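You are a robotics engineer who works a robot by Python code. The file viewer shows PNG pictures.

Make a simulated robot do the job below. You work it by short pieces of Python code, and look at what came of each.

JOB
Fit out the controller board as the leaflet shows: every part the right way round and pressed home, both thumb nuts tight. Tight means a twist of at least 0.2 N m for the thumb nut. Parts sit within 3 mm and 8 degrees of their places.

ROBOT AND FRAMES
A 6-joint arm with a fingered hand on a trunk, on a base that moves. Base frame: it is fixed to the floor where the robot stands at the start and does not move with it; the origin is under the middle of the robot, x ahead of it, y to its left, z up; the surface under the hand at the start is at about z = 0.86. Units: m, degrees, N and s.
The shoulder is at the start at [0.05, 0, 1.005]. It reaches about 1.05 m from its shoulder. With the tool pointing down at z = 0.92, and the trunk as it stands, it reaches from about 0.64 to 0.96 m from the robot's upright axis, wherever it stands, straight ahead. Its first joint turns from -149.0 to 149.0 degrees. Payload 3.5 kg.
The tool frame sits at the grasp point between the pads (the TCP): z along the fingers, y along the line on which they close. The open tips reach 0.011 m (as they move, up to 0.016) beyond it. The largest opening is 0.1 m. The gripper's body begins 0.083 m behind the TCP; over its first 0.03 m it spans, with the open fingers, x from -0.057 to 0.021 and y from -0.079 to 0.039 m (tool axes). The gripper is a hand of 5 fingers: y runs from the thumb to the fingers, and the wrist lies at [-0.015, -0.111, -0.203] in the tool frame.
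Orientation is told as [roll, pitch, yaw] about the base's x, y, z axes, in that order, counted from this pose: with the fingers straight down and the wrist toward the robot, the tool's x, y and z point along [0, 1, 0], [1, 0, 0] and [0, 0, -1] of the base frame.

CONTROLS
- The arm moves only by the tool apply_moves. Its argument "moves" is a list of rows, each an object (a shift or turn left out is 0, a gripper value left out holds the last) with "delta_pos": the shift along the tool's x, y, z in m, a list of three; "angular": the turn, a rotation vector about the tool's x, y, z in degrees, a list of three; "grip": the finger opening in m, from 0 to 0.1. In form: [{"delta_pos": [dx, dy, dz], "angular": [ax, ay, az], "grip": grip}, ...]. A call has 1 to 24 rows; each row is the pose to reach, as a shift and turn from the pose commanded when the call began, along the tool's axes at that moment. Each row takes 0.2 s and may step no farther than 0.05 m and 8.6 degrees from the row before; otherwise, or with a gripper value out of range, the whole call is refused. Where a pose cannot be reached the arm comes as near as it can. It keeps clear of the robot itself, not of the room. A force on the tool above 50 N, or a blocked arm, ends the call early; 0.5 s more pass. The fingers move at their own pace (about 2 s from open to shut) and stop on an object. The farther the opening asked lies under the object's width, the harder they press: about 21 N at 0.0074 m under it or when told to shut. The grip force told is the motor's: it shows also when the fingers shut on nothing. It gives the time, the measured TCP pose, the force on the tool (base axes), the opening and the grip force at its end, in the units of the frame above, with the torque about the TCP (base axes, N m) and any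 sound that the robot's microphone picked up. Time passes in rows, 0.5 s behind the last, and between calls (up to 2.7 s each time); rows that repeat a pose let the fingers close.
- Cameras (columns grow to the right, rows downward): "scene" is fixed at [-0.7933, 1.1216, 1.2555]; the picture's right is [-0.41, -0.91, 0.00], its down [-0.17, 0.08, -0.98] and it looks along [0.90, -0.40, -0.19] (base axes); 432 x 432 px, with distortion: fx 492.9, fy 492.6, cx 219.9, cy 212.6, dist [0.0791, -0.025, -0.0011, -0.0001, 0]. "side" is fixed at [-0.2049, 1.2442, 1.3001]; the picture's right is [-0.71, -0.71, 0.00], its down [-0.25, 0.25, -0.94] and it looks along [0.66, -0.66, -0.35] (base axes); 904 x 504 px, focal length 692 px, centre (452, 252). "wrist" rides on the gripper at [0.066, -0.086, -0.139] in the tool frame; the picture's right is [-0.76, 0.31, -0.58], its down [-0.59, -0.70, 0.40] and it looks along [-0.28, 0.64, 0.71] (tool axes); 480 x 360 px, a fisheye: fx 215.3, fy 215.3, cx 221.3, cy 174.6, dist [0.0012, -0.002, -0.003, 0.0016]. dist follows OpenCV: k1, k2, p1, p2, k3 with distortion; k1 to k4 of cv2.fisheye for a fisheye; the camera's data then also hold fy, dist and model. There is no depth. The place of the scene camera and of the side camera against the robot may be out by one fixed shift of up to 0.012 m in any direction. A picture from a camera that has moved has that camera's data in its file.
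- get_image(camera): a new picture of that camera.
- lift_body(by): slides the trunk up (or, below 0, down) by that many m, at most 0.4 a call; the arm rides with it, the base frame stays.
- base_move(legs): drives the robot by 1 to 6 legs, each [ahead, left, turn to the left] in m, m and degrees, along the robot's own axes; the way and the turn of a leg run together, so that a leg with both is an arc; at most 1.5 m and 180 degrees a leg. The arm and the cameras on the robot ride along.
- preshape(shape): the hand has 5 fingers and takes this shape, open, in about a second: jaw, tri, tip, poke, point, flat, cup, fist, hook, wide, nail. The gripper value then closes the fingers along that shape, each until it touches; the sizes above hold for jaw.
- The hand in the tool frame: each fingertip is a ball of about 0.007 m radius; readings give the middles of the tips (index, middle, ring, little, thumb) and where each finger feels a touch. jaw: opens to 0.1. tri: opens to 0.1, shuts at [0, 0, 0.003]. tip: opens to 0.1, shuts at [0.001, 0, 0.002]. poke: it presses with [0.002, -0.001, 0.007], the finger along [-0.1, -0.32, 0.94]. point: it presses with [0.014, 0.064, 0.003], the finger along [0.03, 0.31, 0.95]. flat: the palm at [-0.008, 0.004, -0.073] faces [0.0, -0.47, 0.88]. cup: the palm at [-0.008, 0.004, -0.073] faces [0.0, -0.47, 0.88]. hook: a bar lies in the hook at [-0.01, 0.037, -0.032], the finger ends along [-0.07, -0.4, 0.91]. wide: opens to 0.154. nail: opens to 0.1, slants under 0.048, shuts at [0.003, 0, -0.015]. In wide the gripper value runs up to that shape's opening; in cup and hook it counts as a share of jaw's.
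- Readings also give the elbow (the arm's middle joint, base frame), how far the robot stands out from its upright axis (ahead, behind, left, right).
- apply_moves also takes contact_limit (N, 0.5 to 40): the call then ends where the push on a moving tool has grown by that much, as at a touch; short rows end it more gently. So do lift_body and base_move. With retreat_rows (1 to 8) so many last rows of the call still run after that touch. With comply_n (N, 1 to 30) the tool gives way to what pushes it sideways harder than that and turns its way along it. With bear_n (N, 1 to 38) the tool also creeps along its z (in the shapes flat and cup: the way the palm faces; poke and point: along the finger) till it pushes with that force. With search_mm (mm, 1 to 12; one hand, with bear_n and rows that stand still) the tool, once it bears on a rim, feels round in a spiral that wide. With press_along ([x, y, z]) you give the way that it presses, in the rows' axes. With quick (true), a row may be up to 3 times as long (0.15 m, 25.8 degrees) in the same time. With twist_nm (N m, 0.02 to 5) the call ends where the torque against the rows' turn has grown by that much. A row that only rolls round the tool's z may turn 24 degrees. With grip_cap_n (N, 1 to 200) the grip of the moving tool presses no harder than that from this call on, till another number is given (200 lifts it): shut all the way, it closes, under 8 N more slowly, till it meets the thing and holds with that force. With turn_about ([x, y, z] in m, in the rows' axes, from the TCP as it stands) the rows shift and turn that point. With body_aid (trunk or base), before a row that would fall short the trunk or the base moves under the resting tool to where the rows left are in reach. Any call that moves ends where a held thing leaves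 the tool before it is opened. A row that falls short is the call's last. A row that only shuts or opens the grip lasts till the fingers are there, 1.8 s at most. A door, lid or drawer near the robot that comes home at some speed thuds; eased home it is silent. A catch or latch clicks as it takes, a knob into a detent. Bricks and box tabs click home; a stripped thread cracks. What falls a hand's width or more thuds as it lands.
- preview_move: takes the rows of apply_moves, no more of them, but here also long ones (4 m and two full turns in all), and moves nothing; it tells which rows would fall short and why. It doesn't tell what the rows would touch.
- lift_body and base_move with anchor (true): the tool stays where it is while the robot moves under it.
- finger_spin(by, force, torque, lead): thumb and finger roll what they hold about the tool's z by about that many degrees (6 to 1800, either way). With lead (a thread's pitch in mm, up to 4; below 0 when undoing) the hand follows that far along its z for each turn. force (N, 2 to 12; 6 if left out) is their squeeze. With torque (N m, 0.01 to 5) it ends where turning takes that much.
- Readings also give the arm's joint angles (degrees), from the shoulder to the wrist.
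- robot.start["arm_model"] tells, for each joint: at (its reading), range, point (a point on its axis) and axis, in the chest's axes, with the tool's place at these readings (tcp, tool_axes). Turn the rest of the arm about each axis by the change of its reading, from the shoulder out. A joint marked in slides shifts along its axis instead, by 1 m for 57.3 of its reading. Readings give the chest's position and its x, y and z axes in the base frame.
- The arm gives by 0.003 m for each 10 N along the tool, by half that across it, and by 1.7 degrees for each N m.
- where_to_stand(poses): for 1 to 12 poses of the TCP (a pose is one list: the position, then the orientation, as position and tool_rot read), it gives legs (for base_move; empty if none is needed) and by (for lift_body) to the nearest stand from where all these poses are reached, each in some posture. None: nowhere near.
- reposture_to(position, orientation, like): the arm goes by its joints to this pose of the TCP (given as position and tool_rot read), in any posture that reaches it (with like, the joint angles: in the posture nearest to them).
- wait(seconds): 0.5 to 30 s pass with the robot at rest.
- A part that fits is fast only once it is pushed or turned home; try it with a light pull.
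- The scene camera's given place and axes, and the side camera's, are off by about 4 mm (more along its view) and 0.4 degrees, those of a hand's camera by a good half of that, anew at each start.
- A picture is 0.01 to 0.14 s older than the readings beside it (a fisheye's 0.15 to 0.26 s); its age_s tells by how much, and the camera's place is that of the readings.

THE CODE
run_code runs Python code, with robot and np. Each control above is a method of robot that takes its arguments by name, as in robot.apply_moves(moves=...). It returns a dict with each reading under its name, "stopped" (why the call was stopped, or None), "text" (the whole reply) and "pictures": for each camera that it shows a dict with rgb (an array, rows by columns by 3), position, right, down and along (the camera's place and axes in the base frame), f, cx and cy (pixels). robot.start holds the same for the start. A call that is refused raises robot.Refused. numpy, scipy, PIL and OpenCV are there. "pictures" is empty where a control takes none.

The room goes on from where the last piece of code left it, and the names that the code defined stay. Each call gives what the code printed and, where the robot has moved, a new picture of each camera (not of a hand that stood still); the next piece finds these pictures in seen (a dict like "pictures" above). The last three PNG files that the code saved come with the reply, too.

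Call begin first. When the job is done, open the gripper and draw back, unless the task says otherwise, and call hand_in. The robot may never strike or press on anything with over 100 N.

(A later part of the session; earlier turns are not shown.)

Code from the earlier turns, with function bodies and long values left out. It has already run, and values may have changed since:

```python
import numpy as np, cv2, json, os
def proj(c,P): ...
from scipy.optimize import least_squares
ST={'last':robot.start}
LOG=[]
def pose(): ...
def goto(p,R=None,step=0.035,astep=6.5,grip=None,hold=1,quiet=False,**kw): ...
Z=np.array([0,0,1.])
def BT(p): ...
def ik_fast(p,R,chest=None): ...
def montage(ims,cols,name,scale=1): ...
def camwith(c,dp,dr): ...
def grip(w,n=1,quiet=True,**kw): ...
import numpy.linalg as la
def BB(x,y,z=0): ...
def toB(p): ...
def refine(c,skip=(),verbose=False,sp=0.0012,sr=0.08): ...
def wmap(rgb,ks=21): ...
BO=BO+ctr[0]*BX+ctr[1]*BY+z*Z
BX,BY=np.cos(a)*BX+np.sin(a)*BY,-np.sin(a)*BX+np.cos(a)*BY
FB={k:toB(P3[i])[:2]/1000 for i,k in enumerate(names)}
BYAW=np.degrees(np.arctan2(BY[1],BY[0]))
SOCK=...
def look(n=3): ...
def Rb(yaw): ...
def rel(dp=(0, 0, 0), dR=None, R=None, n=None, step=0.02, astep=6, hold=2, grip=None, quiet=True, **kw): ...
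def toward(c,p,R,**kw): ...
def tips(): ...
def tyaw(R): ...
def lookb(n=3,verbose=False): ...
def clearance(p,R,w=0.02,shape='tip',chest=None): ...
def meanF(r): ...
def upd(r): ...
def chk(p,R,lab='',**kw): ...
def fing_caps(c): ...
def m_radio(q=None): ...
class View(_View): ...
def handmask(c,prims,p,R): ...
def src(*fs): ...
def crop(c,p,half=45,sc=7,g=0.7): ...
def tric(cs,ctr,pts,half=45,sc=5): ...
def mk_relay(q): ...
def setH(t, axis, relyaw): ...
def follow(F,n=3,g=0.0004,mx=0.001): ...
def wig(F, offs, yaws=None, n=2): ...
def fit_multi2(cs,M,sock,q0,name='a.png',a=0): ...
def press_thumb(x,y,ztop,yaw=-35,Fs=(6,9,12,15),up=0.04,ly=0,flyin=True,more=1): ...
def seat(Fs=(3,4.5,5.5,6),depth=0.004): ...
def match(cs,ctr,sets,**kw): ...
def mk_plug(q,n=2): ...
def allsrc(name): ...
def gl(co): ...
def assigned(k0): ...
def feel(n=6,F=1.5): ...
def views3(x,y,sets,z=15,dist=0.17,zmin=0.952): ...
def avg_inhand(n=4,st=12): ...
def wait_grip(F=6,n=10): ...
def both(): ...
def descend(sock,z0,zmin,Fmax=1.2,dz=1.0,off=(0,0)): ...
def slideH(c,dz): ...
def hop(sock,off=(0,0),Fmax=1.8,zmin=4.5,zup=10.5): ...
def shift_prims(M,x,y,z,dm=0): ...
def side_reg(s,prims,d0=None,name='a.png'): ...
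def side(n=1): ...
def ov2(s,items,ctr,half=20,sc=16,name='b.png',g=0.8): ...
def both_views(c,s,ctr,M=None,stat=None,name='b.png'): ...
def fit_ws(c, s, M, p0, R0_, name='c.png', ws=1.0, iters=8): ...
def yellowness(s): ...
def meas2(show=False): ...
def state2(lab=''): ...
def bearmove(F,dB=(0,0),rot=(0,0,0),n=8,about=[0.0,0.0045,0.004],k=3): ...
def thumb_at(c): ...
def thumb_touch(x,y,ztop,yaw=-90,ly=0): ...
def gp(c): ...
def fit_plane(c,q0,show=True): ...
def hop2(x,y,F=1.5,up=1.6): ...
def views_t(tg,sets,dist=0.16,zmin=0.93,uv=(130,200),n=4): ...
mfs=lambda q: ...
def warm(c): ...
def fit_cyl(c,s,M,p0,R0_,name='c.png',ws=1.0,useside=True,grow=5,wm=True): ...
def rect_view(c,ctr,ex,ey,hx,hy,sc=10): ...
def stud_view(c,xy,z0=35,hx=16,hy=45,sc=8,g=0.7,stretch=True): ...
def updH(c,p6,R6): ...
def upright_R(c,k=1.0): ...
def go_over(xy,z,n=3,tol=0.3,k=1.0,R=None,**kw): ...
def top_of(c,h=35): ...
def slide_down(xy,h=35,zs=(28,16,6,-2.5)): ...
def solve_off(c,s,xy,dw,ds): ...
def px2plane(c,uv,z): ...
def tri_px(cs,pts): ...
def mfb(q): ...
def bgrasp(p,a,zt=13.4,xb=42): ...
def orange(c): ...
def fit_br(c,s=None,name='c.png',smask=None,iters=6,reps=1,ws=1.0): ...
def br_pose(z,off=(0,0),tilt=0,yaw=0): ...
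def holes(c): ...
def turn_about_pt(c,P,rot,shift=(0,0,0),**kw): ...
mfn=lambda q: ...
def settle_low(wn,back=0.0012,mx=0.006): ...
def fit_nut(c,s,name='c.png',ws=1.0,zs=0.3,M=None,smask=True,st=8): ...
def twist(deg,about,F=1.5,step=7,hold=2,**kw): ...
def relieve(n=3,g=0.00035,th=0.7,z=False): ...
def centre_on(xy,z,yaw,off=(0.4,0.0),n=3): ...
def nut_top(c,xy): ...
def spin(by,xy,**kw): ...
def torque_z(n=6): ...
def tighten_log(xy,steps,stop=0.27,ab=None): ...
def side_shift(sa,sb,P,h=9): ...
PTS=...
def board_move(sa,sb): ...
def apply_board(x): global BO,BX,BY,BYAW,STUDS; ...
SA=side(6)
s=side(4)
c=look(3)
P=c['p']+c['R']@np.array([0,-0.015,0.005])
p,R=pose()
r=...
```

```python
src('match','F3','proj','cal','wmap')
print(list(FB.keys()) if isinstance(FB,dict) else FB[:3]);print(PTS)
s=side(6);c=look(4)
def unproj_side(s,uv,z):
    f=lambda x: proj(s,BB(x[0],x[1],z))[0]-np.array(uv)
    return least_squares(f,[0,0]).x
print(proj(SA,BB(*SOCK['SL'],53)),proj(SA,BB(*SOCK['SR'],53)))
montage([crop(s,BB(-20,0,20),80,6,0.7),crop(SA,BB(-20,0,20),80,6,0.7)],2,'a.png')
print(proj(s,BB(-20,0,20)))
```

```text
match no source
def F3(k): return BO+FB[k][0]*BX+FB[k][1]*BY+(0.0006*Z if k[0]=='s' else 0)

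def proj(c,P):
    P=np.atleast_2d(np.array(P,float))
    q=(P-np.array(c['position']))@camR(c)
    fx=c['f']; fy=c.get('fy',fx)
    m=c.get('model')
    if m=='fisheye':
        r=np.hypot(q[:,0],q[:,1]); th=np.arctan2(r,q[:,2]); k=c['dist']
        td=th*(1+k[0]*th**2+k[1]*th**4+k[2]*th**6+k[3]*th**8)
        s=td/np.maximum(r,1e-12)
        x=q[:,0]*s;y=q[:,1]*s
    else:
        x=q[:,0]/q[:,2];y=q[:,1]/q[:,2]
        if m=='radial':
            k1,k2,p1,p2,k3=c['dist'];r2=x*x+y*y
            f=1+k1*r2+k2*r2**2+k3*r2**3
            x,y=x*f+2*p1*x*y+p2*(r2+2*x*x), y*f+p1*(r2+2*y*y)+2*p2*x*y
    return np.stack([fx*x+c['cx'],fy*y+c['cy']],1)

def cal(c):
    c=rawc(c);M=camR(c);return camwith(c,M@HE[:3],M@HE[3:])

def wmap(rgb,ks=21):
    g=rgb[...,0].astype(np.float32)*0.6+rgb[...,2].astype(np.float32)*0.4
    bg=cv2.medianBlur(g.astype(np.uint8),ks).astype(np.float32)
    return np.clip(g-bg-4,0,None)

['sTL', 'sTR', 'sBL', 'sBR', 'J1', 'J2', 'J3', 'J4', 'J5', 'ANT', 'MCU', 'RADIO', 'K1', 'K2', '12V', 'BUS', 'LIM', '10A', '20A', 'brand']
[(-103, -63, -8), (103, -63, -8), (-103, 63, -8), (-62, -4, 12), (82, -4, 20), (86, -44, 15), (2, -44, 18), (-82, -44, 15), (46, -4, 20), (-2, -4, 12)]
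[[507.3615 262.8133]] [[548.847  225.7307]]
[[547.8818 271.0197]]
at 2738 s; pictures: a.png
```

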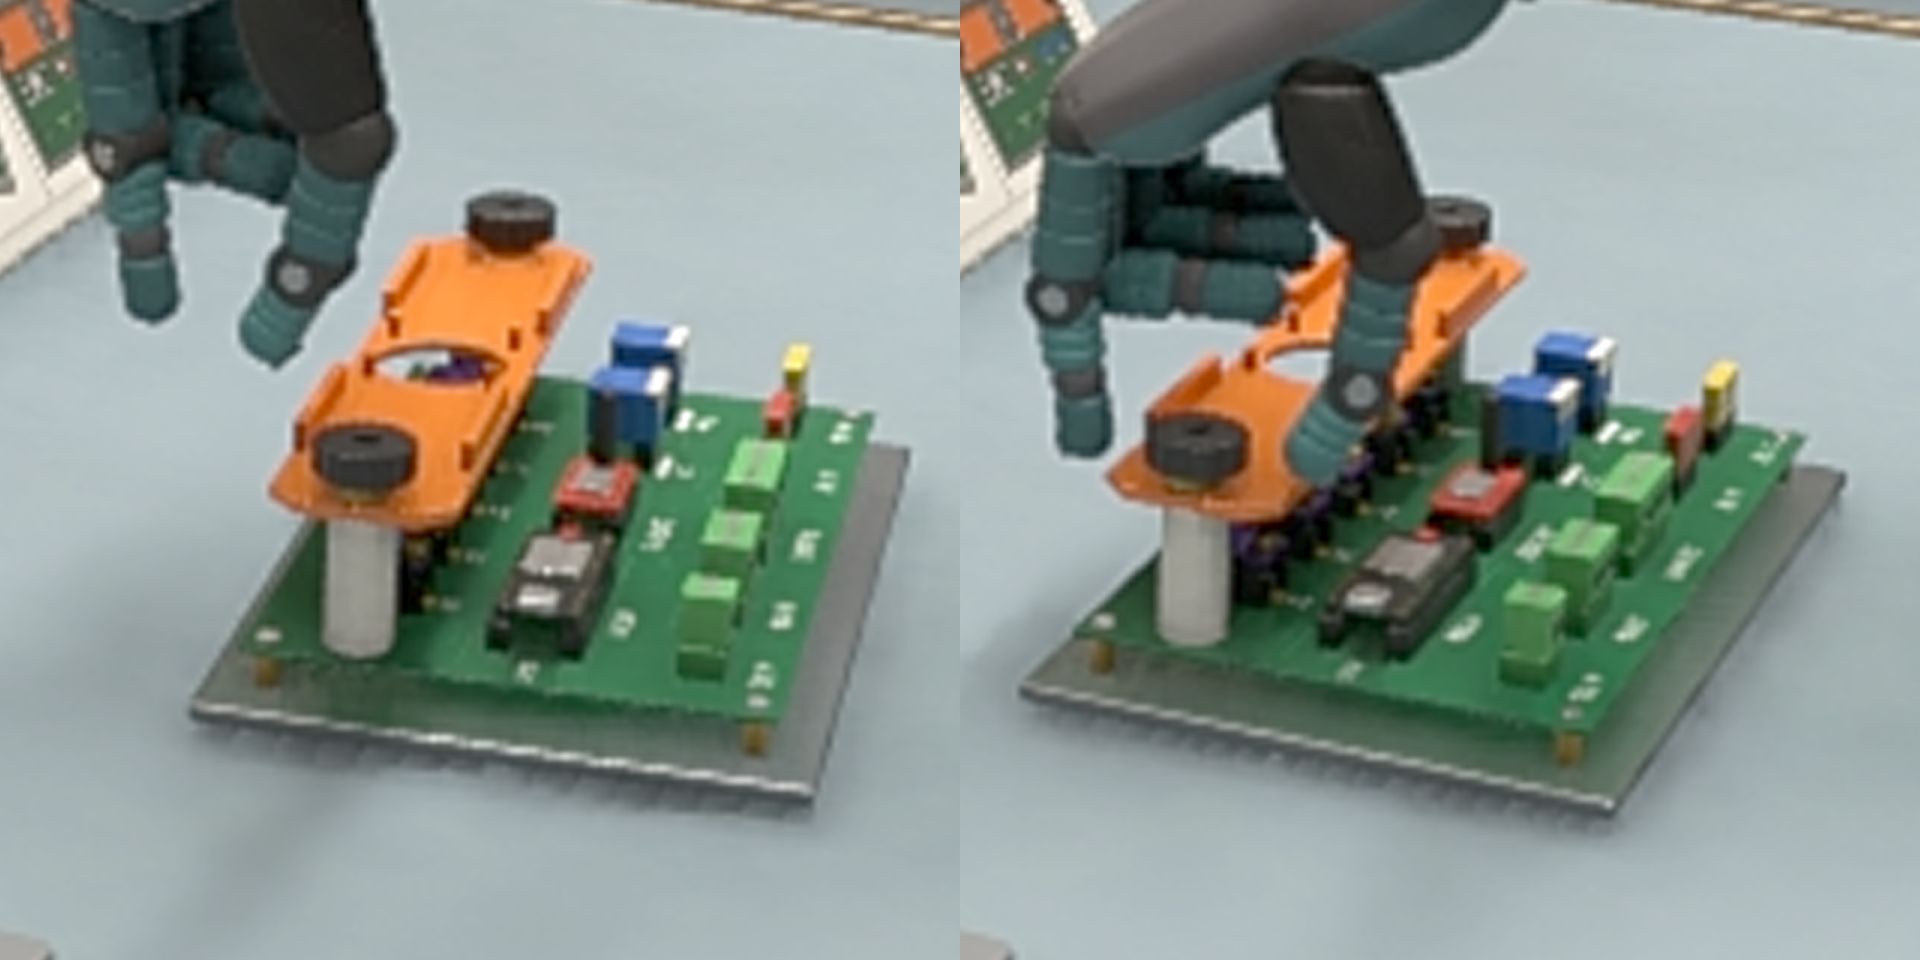

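```python
u0=proj(s,BB(-20,0,20))[0]
px=lambda x,y:u0+(np.array([x,y])-480)/6
pairs=[((365,438),(236,430),53),((512,203),(492,208),53),((266,636),(142,621),1),((815,792),(657,800),-10),((190,706),(60,686),-10),((910,450),(885,468),-10)]
A_=np.array([unproj_side(s,px(*o),z) for n_,o,z in pairs]);B_=np.array([unproj_side(s,px(*n_),z) for n_,o,z in pairs])
print(A_.round(1));print(B_.round(1))
def mv(x,P):
    th=np.radians(x[2]);return P@np.array([[np.cos(th),np.sin(th)],[-np.sin(th),np.cos(th)]])+x[:2]
rr=least_squares(lambda x:np.concatenate([proj(s,BB(*mv(x,a[None])[0],pr[2]))[0]-px(*pr[0]) for a,pr in zip(A_,pairs)]),np.zeros(3));print(rr.x.round(2),np.abs(rr.fun).max())
BOLD=(BO.copy(),BX.copy(),BY.copy(),BYAW)
print('old',BT(BO),BYAW)
apply_board(rr.x)
print('new',BT(BO),BYAW)
c1=refine(c,verbose=True)
print({k:np.round(np.array(v[:2])*1000,1).tolist() for k,v in FB.items()})
```

```text
[[ -93.5   38.3]
 [  95.1   36.5]
 [ -98.7   59.4]
 [-117.3  -76.2]
 [-120.2   71.6]
 [ 108.2  -75.1]]
[[ -85.     8.7]
 [ 101.7   32.9]
 [ -93.8   28.8]
 [ -97.5 -107.8]
 [-117.    39. ]
 [ 124.6  -78.2]]
[ 10.82 -16.99   7.45] 0.7251373976163791
old [0.5053 0.2785 0.8804] 19.194123166831364
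new [0.4884 0.2675 0.8804] 26.645291936289205
refine n 8 shift [-0.42  1.25 -0.07] [ 0.02  0.   -0.02] med err 0.27 out []
{'sTL': [-99.1, 58.8], 'sTR': [98.7, 59.0], 'sBL': [-98.8, -58.8], 'sBR': [99.2, -59.0], 'J1': [-64.1, 23.3], 'J2': [-32.2, 23.3], 'J3': [-0.2, 23.3], 'J4': [31.9, 23.2], 'J5': [63.9, 23.4], 'ANT': [20.0, -3.6], 'MCU': [-61.9, -21.3], 'RADIO': [-2.0, -21.0], 'K1': [46.3, -18.8], 'K2': [82.4, -19.0], '12V': [-81.9, -58.1], 'BUS': [-44.0, -58.0], 'LIM': [2.0, -58.2], '10A': [48.1, -58.1], '20A': [86.2, -58.1], 'brand': [0.4, 59.6]}
at 2738 s; pictures: none, as the robot has not moved
```

```python
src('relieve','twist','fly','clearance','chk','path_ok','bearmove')
r=rel(Z*0.05);r=upd(robot.preshape(shape='tri'));grip(0.04,3,grip_cap_n=200);tips();print(np.array(ST['last']['fingertips'])*1000)
CB=[]
for (x,y,z,yw) in[(-70,70,100,0),(-20,75,110,-15),(-94,45,95,10)]:
    R=Rb(yw);p=BB(x,y,z);print(chk(p,R),clearance(p,R))
```

```text
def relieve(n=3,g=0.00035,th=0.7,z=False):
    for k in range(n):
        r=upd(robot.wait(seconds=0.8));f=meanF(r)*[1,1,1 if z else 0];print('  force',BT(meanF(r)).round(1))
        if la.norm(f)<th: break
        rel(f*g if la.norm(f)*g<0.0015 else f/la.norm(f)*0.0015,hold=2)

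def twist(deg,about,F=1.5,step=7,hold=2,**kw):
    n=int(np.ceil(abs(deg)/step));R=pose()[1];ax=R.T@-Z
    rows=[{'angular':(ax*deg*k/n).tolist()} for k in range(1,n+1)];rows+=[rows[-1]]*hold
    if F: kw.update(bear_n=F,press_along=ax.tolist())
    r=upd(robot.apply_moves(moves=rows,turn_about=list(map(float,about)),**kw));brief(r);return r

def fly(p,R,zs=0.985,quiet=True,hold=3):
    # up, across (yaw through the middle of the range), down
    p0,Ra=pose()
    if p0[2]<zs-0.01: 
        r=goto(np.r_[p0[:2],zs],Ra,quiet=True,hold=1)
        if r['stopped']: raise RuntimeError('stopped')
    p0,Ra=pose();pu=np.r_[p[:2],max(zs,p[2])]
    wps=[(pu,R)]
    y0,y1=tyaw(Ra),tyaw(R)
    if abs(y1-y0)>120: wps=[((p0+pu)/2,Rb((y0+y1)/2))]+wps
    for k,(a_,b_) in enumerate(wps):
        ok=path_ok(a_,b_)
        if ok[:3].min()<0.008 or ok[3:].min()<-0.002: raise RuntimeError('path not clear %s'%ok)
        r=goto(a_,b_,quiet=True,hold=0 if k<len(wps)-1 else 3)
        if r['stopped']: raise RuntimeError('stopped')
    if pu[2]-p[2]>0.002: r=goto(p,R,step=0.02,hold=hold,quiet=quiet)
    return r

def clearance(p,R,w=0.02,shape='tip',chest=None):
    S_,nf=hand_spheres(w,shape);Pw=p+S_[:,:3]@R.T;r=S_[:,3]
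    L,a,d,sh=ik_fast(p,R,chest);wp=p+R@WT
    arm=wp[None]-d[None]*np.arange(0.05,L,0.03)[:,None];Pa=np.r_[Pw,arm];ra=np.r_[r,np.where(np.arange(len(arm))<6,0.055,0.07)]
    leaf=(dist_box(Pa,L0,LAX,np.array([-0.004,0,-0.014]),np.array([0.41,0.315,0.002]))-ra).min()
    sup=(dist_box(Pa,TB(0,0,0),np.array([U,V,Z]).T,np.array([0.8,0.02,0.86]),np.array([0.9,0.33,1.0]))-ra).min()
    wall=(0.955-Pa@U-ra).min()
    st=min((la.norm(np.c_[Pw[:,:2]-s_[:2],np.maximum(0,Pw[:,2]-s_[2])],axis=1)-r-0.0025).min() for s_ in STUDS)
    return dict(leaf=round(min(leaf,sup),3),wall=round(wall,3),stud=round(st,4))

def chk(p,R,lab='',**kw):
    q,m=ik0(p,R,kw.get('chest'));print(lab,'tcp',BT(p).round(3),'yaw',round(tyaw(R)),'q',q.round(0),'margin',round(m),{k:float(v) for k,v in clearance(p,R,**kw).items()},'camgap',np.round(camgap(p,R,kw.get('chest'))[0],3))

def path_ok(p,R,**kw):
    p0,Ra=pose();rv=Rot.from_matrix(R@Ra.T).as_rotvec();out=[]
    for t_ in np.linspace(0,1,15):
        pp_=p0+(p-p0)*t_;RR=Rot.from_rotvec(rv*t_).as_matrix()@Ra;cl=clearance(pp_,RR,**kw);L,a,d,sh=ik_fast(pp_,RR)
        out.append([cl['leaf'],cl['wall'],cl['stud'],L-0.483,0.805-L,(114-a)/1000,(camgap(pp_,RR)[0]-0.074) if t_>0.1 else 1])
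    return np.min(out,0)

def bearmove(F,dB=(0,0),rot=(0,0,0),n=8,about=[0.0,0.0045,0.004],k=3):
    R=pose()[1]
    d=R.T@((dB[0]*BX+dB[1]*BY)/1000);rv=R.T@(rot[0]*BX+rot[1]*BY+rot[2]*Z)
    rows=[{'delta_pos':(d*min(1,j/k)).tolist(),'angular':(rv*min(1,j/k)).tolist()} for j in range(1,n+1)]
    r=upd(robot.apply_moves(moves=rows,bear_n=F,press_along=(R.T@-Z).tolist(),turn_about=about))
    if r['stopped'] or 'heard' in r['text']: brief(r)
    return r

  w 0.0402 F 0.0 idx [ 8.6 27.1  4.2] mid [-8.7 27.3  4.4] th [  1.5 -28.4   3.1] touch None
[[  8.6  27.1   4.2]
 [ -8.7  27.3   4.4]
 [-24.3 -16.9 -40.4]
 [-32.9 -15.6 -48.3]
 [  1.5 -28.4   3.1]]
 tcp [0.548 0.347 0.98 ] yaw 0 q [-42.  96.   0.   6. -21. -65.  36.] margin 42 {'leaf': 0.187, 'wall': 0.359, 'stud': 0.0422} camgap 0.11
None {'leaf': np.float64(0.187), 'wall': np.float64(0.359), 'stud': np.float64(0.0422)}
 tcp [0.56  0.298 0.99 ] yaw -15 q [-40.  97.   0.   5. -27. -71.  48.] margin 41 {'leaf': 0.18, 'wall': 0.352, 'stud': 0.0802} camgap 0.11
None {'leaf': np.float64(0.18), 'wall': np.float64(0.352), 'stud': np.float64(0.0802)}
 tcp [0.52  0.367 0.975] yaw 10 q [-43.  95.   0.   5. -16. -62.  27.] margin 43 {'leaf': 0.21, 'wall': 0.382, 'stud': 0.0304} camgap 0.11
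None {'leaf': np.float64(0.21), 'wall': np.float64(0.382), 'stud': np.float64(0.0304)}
at 2742 s; pictures: scene, wrist, side
```

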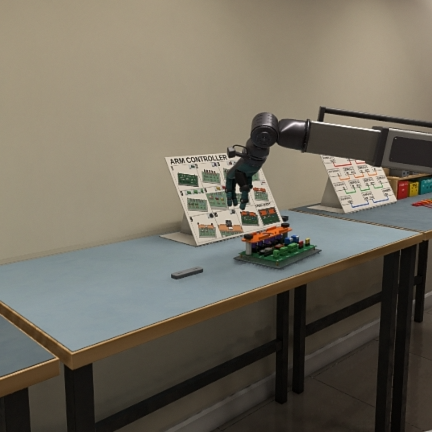

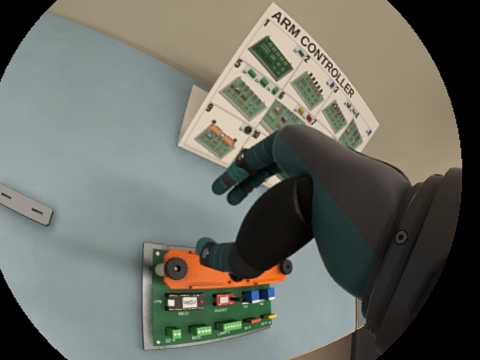

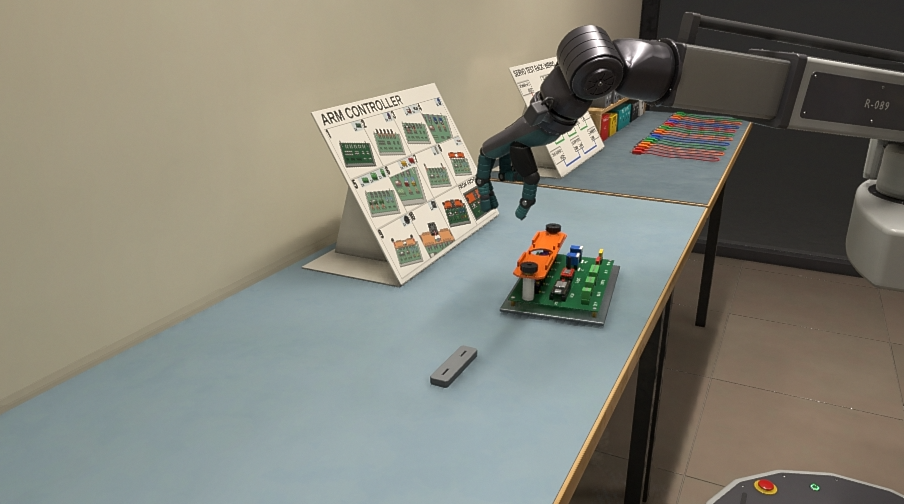

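```python
CB=[]
for (x,y,z,yw) in[(-20,75,110,-15),(-70,70,100,0),(-94,45,95,10)]:
    R=Rb(yw);p=BB(x,y,z);goto(p,R,quiet=True,hold=3);CB.append(look(4))
def solve_board(cs):
    obs=[]
    for c in cs:
        c1=refine(c);o=match(c1,BO,BX,BY,FB,srch=0.002,wm=wmap(c['rgb']),skip=());obs.append(o)
    print([len(o) for o in obs])
    def f(x):
        res=[]
        for i,(c,o) in enumerate(zip(cs,obs)):
            xy=mv(x[:3],np.array([FB[k][:2] for k in o])*1000);P3=np.array([BB(a[0],a[1],0.6 if k[0]=='s' else 0) for a,k in zip(xy,o)])
            d=x[3+6*i:9+6*i]
            res+=list(((proj(camwith(c,d[:3]/1000,np.radians(d[3:])),P3)-np.array([o[k][0] for k in o]))/0.25).ravel())+list(d[:3]/0.6)+list(d[3:]/0.07)
        return np.array(res)
    r=least_squares(f,np.zeros(3+6*len(cs)),loss='soft_l1');print(r.x[:3].round(2),r.x[3:].reshape(-1,6).round(2));return r.x[:3]
x=solve_board(CB);apply_board(x);x=solve_board(CB);apply_board(x)
print(BT(BO),BYAW)
s=side(6);SREF=s
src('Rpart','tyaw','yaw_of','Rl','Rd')
```

```text
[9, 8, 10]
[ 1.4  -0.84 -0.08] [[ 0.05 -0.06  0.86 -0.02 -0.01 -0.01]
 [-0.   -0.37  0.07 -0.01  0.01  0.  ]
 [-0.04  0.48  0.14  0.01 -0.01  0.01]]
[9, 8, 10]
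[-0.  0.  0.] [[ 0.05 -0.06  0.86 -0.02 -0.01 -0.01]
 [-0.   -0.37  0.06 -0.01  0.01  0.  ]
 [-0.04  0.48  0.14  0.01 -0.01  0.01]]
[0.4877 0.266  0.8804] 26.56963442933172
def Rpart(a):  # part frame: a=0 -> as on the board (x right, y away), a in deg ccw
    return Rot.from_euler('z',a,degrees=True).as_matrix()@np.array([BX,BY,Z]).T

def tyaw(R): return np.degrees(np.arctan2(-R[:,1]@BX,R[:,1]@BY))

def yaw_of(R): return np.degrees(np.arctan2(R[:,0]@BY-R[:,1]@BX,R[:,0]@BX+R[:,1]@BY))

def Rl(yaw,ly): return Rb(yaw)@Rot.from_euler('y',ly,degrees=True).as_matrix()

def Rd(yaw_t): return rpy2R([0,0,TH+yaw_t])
at 2746 s; pictures: scene, wrist, side
```

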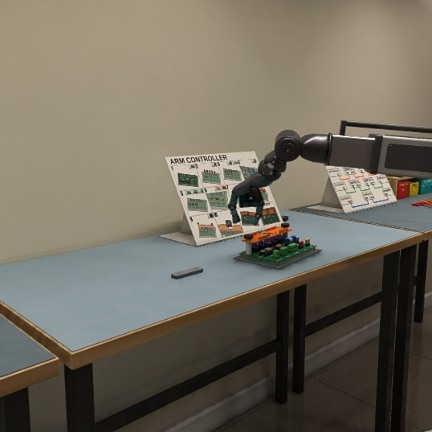

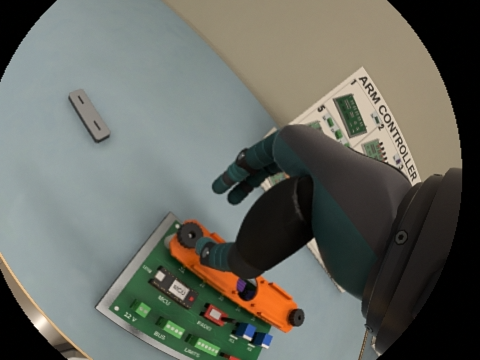

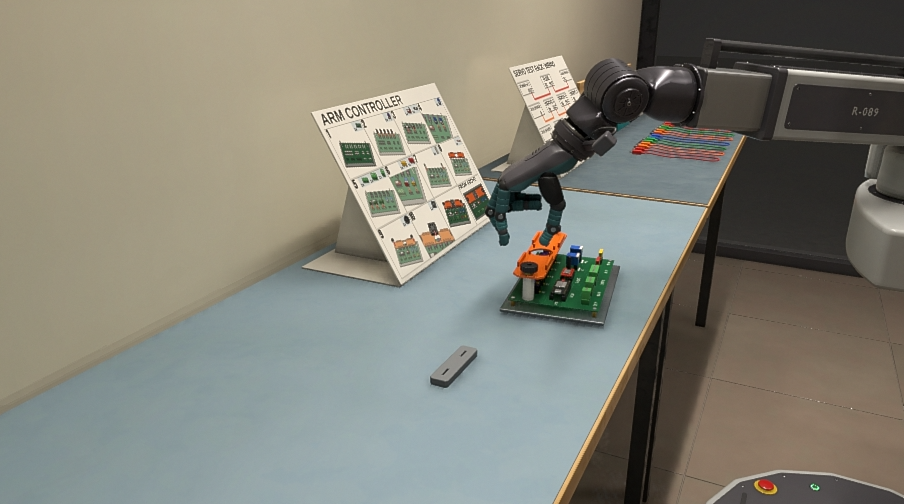

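```python
c=lookb(3);R=Rb(15)
toward(c,BB(*SOCK['SL'],72),R,hold=3,step=0.01,contact_limit=4)
c=centre_on(SOCK['SL'],53.2,15,off=(0.3,0.6));tips()
print(nut_top(c,SOCK['SL']))
s=side(4)
def ring(im_c,P0,half,sc,g,rings):
    im=np.ascontiguousarray(crop(im_c,P0,half,sc,g));u0=proj(im_c,P0)[0]
    for (x,y,z,r_) in rings:
        t=np.linspace(0,2*np.pi,40);uv=proj(im_c,np.array([BB(x+r_*np.cos(a),y+r_*np.sin(a),z) for a in t]))
        for q in (uv-u0+half)*sc: cv2.circle(im,(int(q[0]),int(q[1])),1,(255,0,0),-1)
    return im
P0=BB(*SOCK['SL'],50)
montage([ring(c,P0,45,6,0.6,[(*SOCK['SL'],53,12)]),ring(s,P0,45,6,0.6,[(*SOCK['SL'],53,12)])],2,'a.png')
```

```text
stud in tool [ 0.  -0.1  2.7] tcp z 52.9
  w 0.0402 F 0.0 idx [ 8.6 27.1  4.2] mid [-8.7 27.3  4.4] th [  1.5 -28.4   3.1] touch None
(np.float64(53.64), np.float64(-0.63))
at 2752 s; pictures: scene, wrist, side, a.png
```

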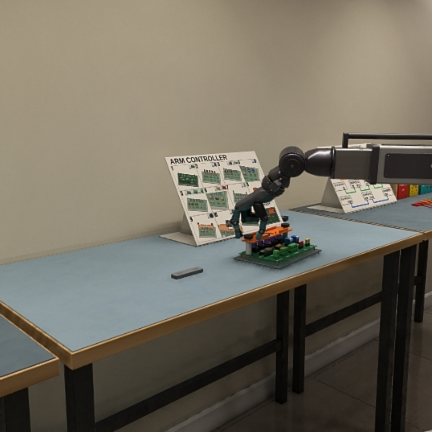

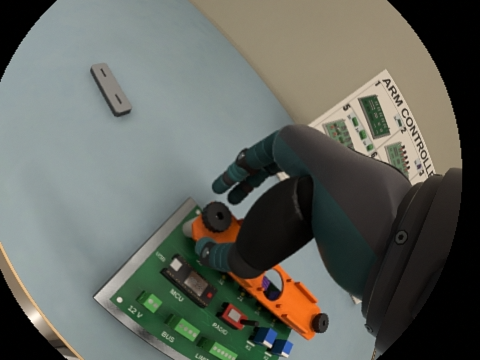

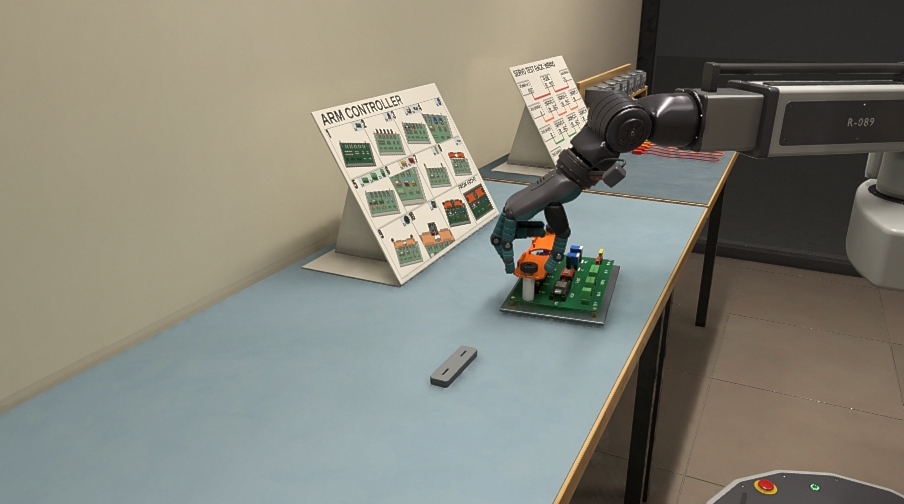

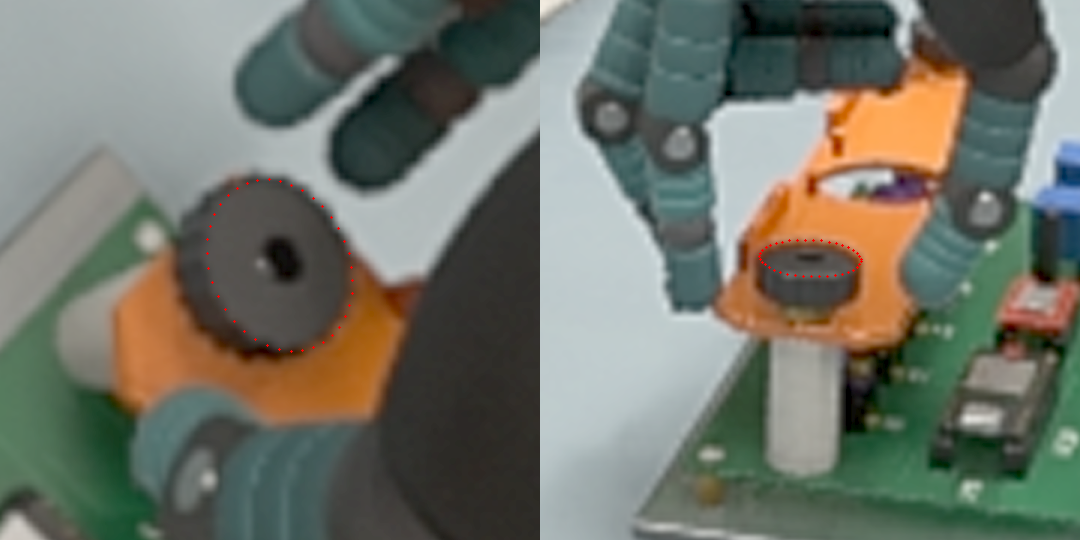

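```python
T0,F0=torque_z(8);print(T0.round(3),F0.round(2))
grip(0.028,2);tips()
grip(0.012,3,grip_cap_n=5);tips()
T,F=torque_z(3);print((T-T0).round(3),(pose()[1].T@F).round(2));tips()
c=lookb(3);s=side(3);print('stud in tool',(c['R'].T@(BB(*SOCK['SL'],50)-c['p'])*1000).round(1))
montage([ring(c,P0,45,6,0.6,[(*SOCK['SL'],53,12)]),ring(s,P0,45,6,0.6,[(*SOCK['SL'],53,12)])],2,'a.png')
```

```text
[-0.005  0.006  0.001] [ 0.12 -0.02 -0.04]
  w 0.0239 F 0.0 idx [ 7.7 20.3  4.4] mid [-9.7 18.8  3.7] th [ -0.3 -19.6   2.6] touch None
  w 0.0192 F 3.1 idx [ 9.  16.6  4.2] mid [-9.  15.6  3. ] th [ -0.4 -17.5   3.3] touch [[5.8, 10.4, 3.5], [-4.9, 10.2, 3.9], None, None, [0.4, -11.8, 2.7]]
[ 0.005 -0.006  0.002] [0.06 0.   0.11]
  w 0.0192 F 3.3 idx [ 9.  16.6  4.2] mid [-9.  15.6  3. ] th [ -0.4 -17.5   3.3] touch [[5.7, 11.0, 3.7], [-5.1, 10.3, 4.3], None, None, [0.1, -11.7, 2.7]]
stud in tool [ 0.1 -0.1  2.5]
at 2761 s; pictures: scene, wrist, side, a.png
```

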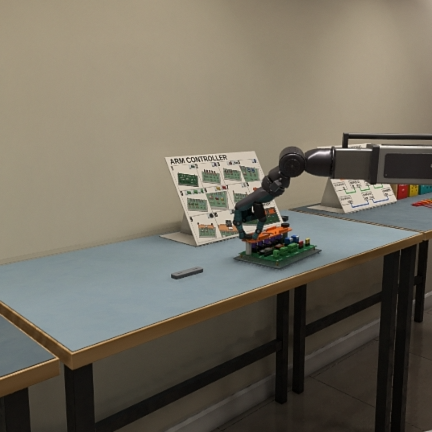

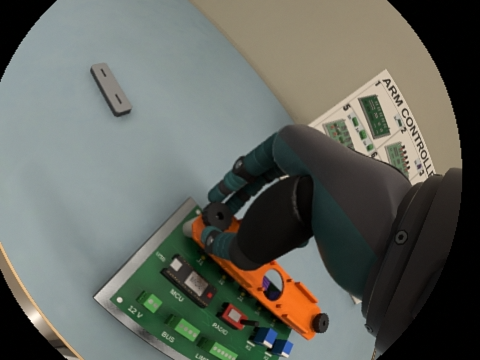

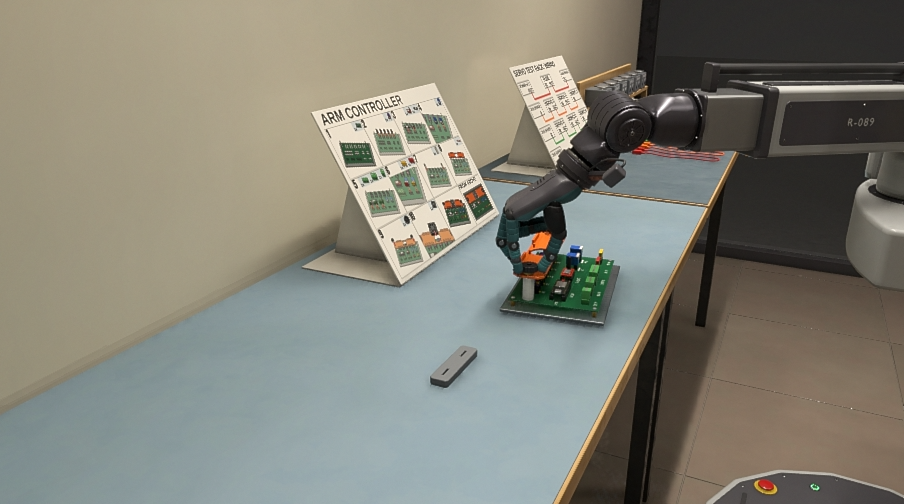

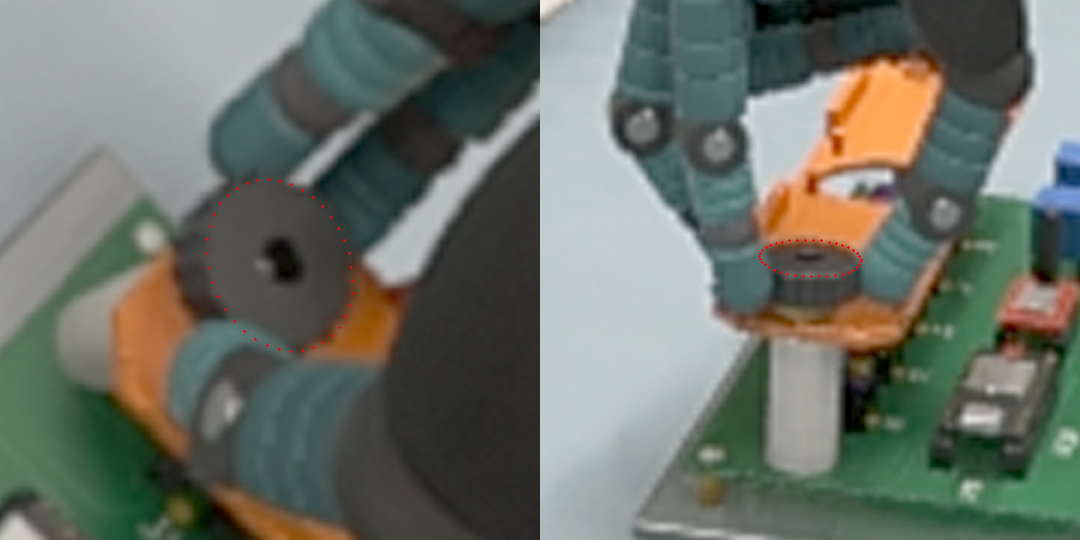

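```python
def nut_state(n=2):
    T,F=torque_z(n);p,R=pose();r=ST['last'];ft=np.array(r['fingertips'])*1000
    Ft=R.T@(F-0*F0);print('yaw',round(tyaw(R),1),'Tz',round(T[2]-T0[2],3),'Ftool',Ft.round(1),'w',r['width'],'G',r['grasp_force'],'i',ft[0].round(1),'m',ft[1].round(1),'t',ft[4].round(1))
    return T[2]-T0[2],Ft,ft,r
def tighten3(n,d=3,stop=0.29,g=0.00025):
    Tz,Ft,ft,r=nut_state()
    for k in range(n):
        R=pose()[1];sh=np.clip(Ft*g*np.array([1,1,1]),-0.0008,0.0008)*(np.abs(Ft)>0.8);ax=R.T@-Z
        rows=[{'angular':(ax*d*j/2).tolist(),'delta_pos':(sh*j/2).tolist()} for j in (1,2,2)]
        r=upd(robot.apply_moves(moves=rows))
        st=r['stopped']
        Tz,Ft,ft,r=nut_state()
        if st or la.norm(Ft[:2])>5.5 or abs(ft[4,0])>5.5 or r['width']<0.0145 or r['grasp_force']<8:
            print('guard',st);grip(0.036,2,grip_cap_n=200);tips();return None
        if Tz>stop: break
    return Tz
for cap in (10,15,200):
    grip(0.012,2,grip_cap_n=cap);Tz,Ft,ft,r=nut_state()
    if la.norm(Ft[:2])>5: break
```

```text
yaw 15.3 Tz 0.014 Ftool [0.6 0.  0.1] w 0.0189 G 7.2 i [ 9.7 14.6  4.2] m [-9.6 14.7  3.4] t [ -0.4 -17.5   3.3]
yaw 15.3 Tz 0.019 Ftool [ 0.9 -0.4 -0.2] w 0.0173 G 10.2 i [ 9.7 14.6  4.2] m [-9.6 14.7  3.4] t [  0.  -17.1   3.1]
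yaw 15.3 Tz -0.006 Ftool [ 0.8 -0.4 -0. ] w 0.0173 G 11.1 i [ 9.7 14.6  4.2] m [-9.6 14.7  3.4] t [  0.  -17.1   3.1]
at 2766 s; pictures: scene, wrist, side
```

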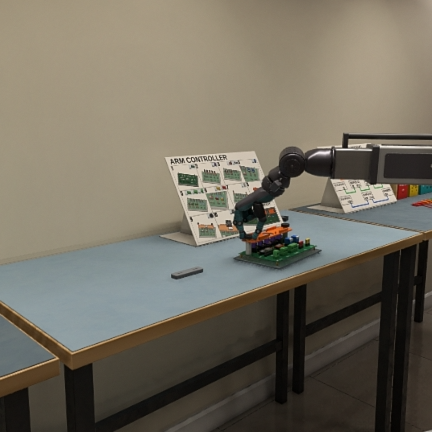

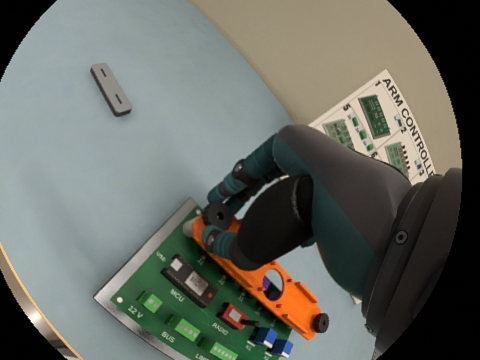

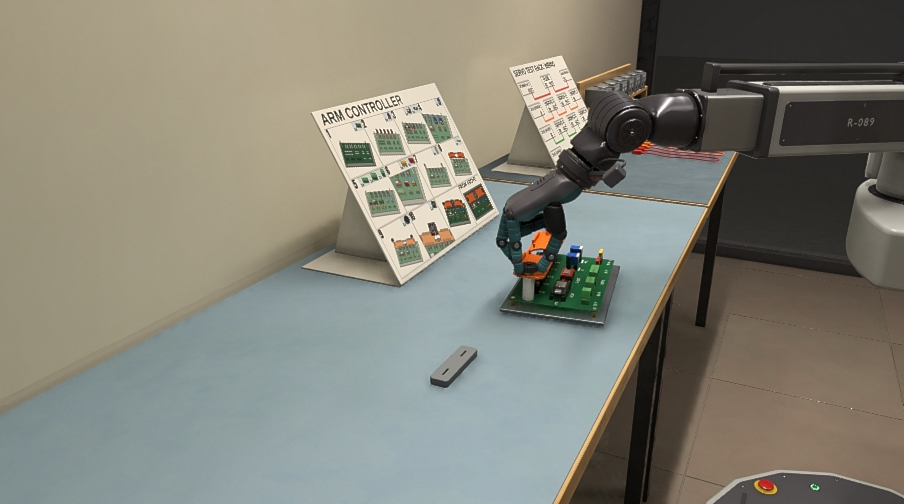

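```python
grip(0.006,2,grip_cap_n=200);Tz,Ft,ft,r=nut_state()
if la.norm(Ft[:2])<4 and r['width']>0.0145:
    Tz=tighten3(6,3,stop=0.28)
print(toB(pose()[0]).round(1))
```

```text
yaw 15.5 Tz 0.039 Ftool [ 1.6 -0.5  0.1] w 0.0156 G 14.3 i [ 9.1 14.3  4.1] m [-9.2 14.   4. ] t [  0.  -17.1   3.1]
yaw 15.5 Tz 0.049 Ftool [ 1.5 -0.6 -0.1] w 0.0156 G 15.2 i [ 9.1 14.3  4.1] m [-9.2 14.   4. ] t [  0.  -17.1   3.1]
yaw 12.3 Tz 0.069 Ftool [ 0.3  0.1 -0.2] w 0.0137 G 21.2 i [ 9.3 14.6  4.1] m [-8.6 14.6  3.5] t [ -0.4 -16.6   2.5]
guard None
  w 0.0378 F 0.0 idx [ 8.5 25.1  4.1] mid [-8.6 24.2  2.5] th [ -0.6 -25.5   2.4] touch None
[-93.7  38.3  53. ]
at 2772 s; pictures: scene, wrist, side
```

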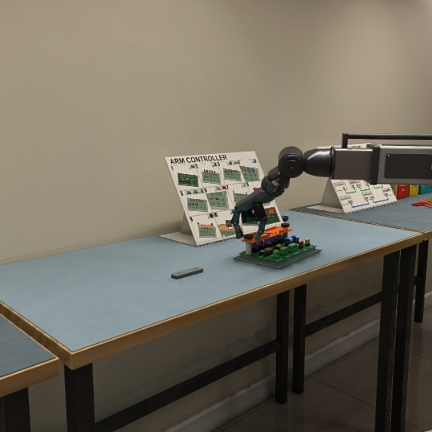

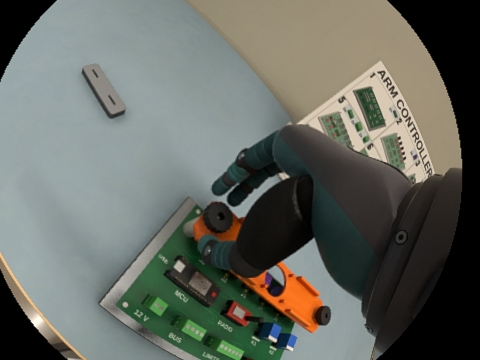

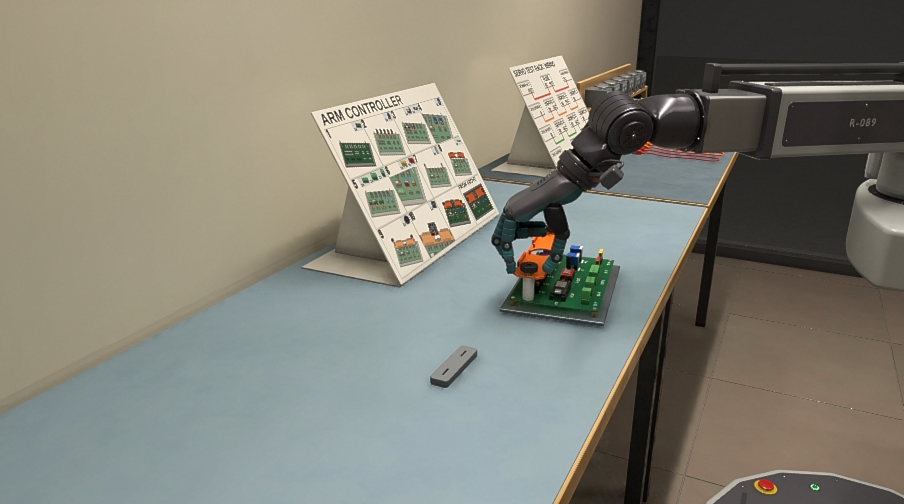

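```python
def tighten3(n,d=3,stop=0.29,g=0.00025):
    Tz,Ft,ft,r=nut_state()
    for k in range(n):
        R=pose()[1];sh=np.clip(Ft*g*np.array([1,1,1]),-0.0008,0.0008)*(np.abs(Ft)>0.8);ax=R.T@-Z
        rows=[{'angular':(ax*d*j/2).tolist(),'delta_pos':(sh*j/2).tolist()} for j in (1,2,2)]
        r=upd(robot.apply_moves(moves=rows))
        st=r['stopped']
        Tz,Ft,ft,r=nut_state()
        if st or la.norm(Ft[:2])>5.5 or abs(ft[4,0])>5.5 or min(ft[0,1],ft[1,1])-ft[4,1]<25 or r['grasp_force']<8:
            print('guard',st);grip(0.036,2,grip_cap_n=200);tips();return None
        if Tz>stop: break
    return Tz
def regrip3(xy,yaw):
    global T0,F0
    c=centre_on(xy,53.1,yaw,off=(0.0,0.3))
    T0,F0=torque_z(8);print(T0.round(3),F0.round(2))
    grip(0.027,2);grip(0.012,3,grip_cap_n=5);nut_state(1)
    grip(0.006,2,grip_cap_n=12);nut_state(1)
    grip(0.006,3,grip_cap_n=200);return nut_state()
Tz,Ft,ft,r=regrip3(SOCK['SL'],15)
if la.norm(Ft[:2])<4: Tz=tighten3(7,3,stop=0.28)
print(toB(pose()[0]).round(1))
```

```text
stud in tool [0.8 0.4 2.5] tcp z 52.6
[ 0.011  0.01  -0.01 ] [ 0.06 -0.05 -0.  ]
yaw 15.1 Tz -0.02 Ftool [-0.4  0.6 -0.7] w 0.0174 G 4.8 i [ 8.8 17.5  3.2] m [-7.5 15.5  4.7] t [  0.  -18.4   2.7]
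yaw 15.1 Tz -0.02 Ftool [-0.4 -0.1 -0.9] w 0.0155 G 11.7 i [ 8.4 16.   3.7] m [-9.3 13.8  3.3] t [  0.7 -16.7   2.6]
yaw 15.1 Tz 0.0 Ftool [ 0.1 -0.7 -0.6] w 0.0144 G 15.3 i [ 9.4 16.3  3.8] m [-9.3 13.8  3.3] t [  0.7 -16.7   2.6]
yaw 15.1 Tz 0.0 Ftool [-0.2 -0.8 -0.1] w 0.0144 G 14.8 i [ 9.7 14.5  3.7] m [-9.3 13.8  3.3] t [  0.7 -16.7   2.6]
yaw 12.2 Tz 0.045 Ftool [ 0.2 -1.9  0.1] w 0.0138 G 20.5 i [ 8.9 15.2  3.6] m [-8.7 12.8  4.1] t [ -1.3 -17.5   2.6]
yaw 9.3 Tz 0.04 Ftool [-1.3 -1.  -0.1] w 0.0136 G 21.2 i [ 8.9 15.2  3.6] m [-8.7 12.8  4.1] t [ -1.2 -15.6   2.3]
yaw 6.2 Tz 0.15 Ftool [-1.6 -0.4 -0. ] w 0.0129 G 20.5 i [ 8.2 15.   4.1] m [-9.8 13.1  3.8] t [ -2.1 -16.5   2.6]
yaw 3.2 Tz 0.23 Ftool [ 2.3 -0.3 -0.1] w 0.0129 G 19.7 i [ 8.2 15.   4.1] m [-8.7 12.8  4.4] t [ -0.8 -15.9   3. ]
yaw 0.4 Tz 0.235 Ftool [-0.5 -0.2 -0.1] w 0.0129 G 20.8 i [ 8.2 15.   4.1] m [-8.7 12.8  4.4] t [ -2.1 -15.9   3.4]
yaw -2.5 Tz 0.265 Ftool [-1.5 -0.4  2.9] w 0.0133 G 20.5 i [ 8.2 15.   4.1] m [-8.8 13.5  4.4] t [ -0.5 -15.    3.3]
yaw -5.6 Tz 0.25 Ftool [-1.2 -1.9  0.1] w 0.0137 G 20.2 i [ 8.  15.4  4.5] m [-7.8 14.2  4.2] t [ -0.5 -15.    3.3]
[-92.4  36.9  52.2]
at 2800 s; pictures: scene, wrist, side
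```

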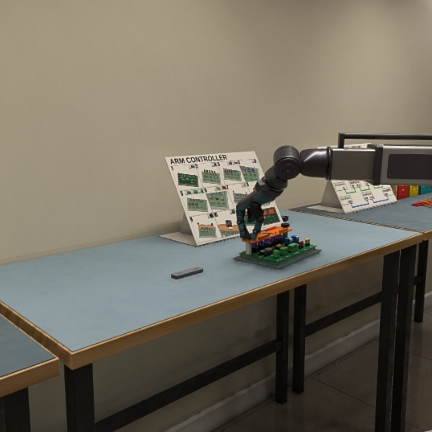

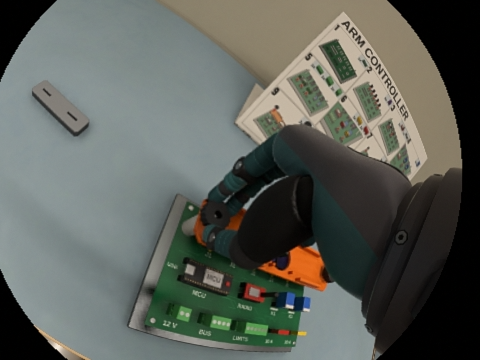

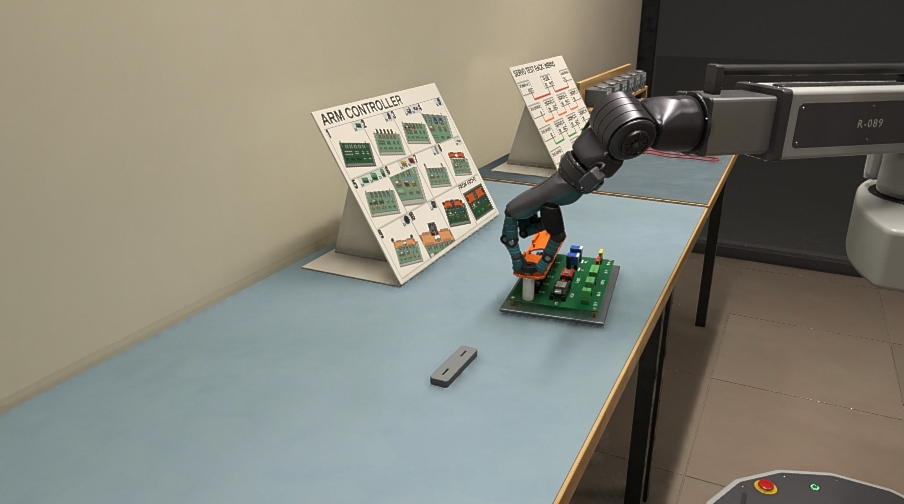

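```python
T0=np.zeros(3)
Tz=tighten3(5,3,stop=0.30)
if Tz is not None: nut_state(8)
print(toB(pose()[0]).round(1))
```

```text
yaw -5.6 Tz 0.23 Ftool [-3.2 -2.3 -0. ] w 0.0132 G 20.6 i [ 7.6 14.8  3.9] m [-9.8 13.9  3.5] t [ -0.8 -17.1   2.8]
yaw -8.6 Tz 0.24 Ftool [-1.5 -0.8  0.3] w 0.0135 G 20.0 i [ 7.6 14.8  3.9] m [-9.  13.1  4.4] t [ -1.7 -15.3   3.1]
yaw -11.6 Tz 0.28 Ftool [-0.  -1.6  0.1] w 0.0136 G 21.3 i [ 7.6 14.8  3.9] m [-9.  13.1  4.4] t [ -1.7 -15.3   3.1]
yaw -14.9 Tz 0.125 Ftool [-1.3 -0.7  0.2] w 0.0121 G 17.9 i [10.2 15.9  3.5] m [-9.6 10.9  3.2] t [  0.8 -15.6   3.2]
yaw -18.2 Tz 0.1 Ftool [-4.9 -2.2  0. ] w 0.0132 G 20.9 i [10.3 16.4  3.6] m [-8.9 10.3  3.4] t [  0.  -15.    3.1]
yaw -20.9 Tz 0.12 Ftool [-3.  -1.9 -0. ] w 0.013 G 20.7 i [10.3 16.4  3.6] m [-8.9 10.3  3.4] t [  0.2 -14.6   2.2]
guard None
  w 0.0373 F 0.0 idx [ 8.8 25.2  4. ] mid [-9.8 23.1  2.8] th [  0.1 -26.2   3. ] touch [None, [-7.6, 27.2, 8.1], None, None, None]
[-91.8  36.2  55.1]
at 2811 s; pictures: scene, wrist, side
```

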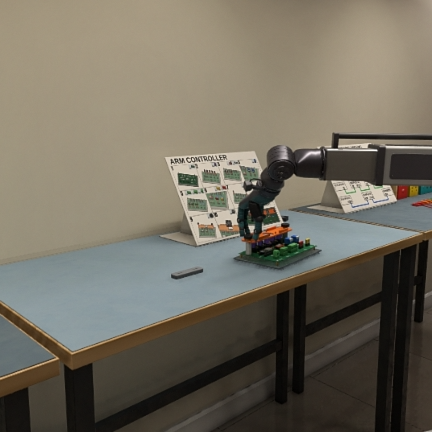

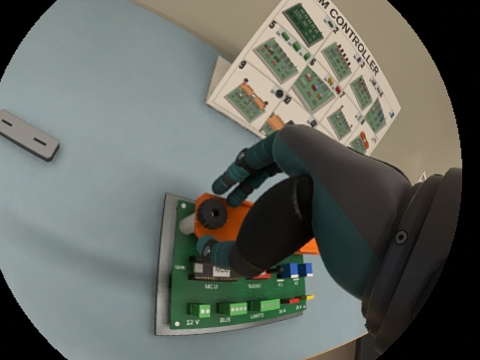

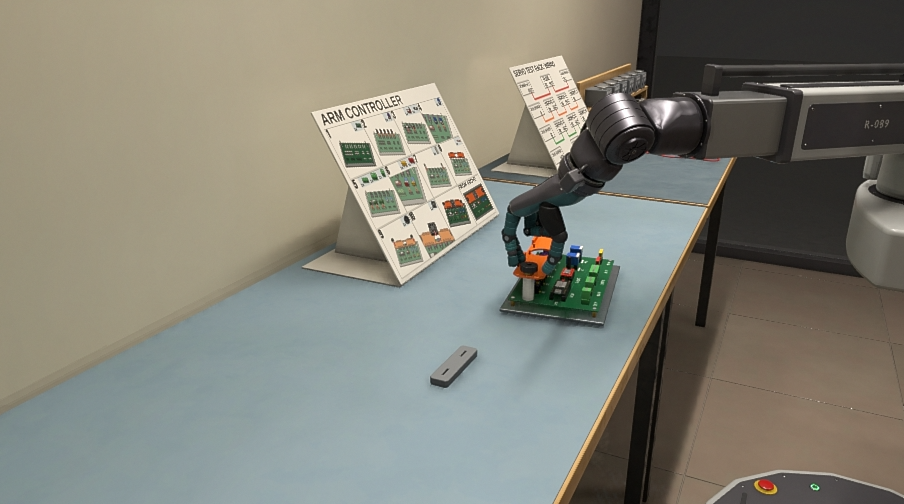

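```python
r=rel(Z*0.03,step=0.005,contact_limit=5);tips();print(r['stopped'])
grip(0.04,2)
s=side(6);x=board_move(SREF,s)
c=lookb(3,True);print(nut_top(c,SOCK['SL']))
print([ (l['time_s'],[x for x in l['text'].split('\n') if 'heard' in x]) for l in LOG[-300:] if 'heard' in l['text']])
for yw in (-30,-15,0,15,30): chk(BB(*SOCK['SR'],53),Rb(yw));print(ik_fast(BB(*SOCK['SR'],53),Rb(yw))[0])
```

```text
w 0.0369 F 0.1 idx [ 9.7 24.9  3.9] mid [-9.7 25.   4.1] th [  0.1 -26.2   3. ] touch None
None
[ 0.05  0.09 -0.04] 0.038
refine n 11 shift [-0.08  0.06  0.58] [-0.    0.   -0.04] med err 0.2 out []
(np.float64(53.56), np.float64(-0.3))
[]
 tcp [0.538 0.178 0.933] yaw -30 q [-33.  91.   0.   1. -31. -70.  58.] margin 13 {'leaf': 0.169, 'wall': 0.373, 'stud': 0.0075} camgap 0.11
0.5029592184998237
 tcp [0.538 0.178 0.933] yaw -15 q [-30.  91.   0.   0. -23. -62.  41.] margin 3 {'leaf': 0.168, 'wall': 0.373, 'stud': 0.0075} camgap 0.11
0.4855277289312919
 tcp [0.538 0.178 0.933] yaw 0 q [-27.  91.   0.  -0. -12. -56.  21.] margin -2 {'leaf': 0.168, 'wall': 0.369, 'stud': 0.0075} camgap 0.11
0.47623450054552735
 tcp [0.538 0.178 0.933] yaw 15 q [-23.  91.   0.  -0.   1. -54.  -2.] margin -2 {'leaf': 0.168, 'wall': 0.361, 'stud': 0.0075} camgap 0.11
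0.47619685929489525
 tcp [0.538 0.178 0.933] yaw 30 q [-20.  91.   0.   0.  14. -57. -24.] margin 3 {'leaf': 0.164, 'wall': 0.356, 'stud': 0.0075} camgap 0.11
0.48541947489266746
at 2813 s; pictures: scene, wrist, side
```

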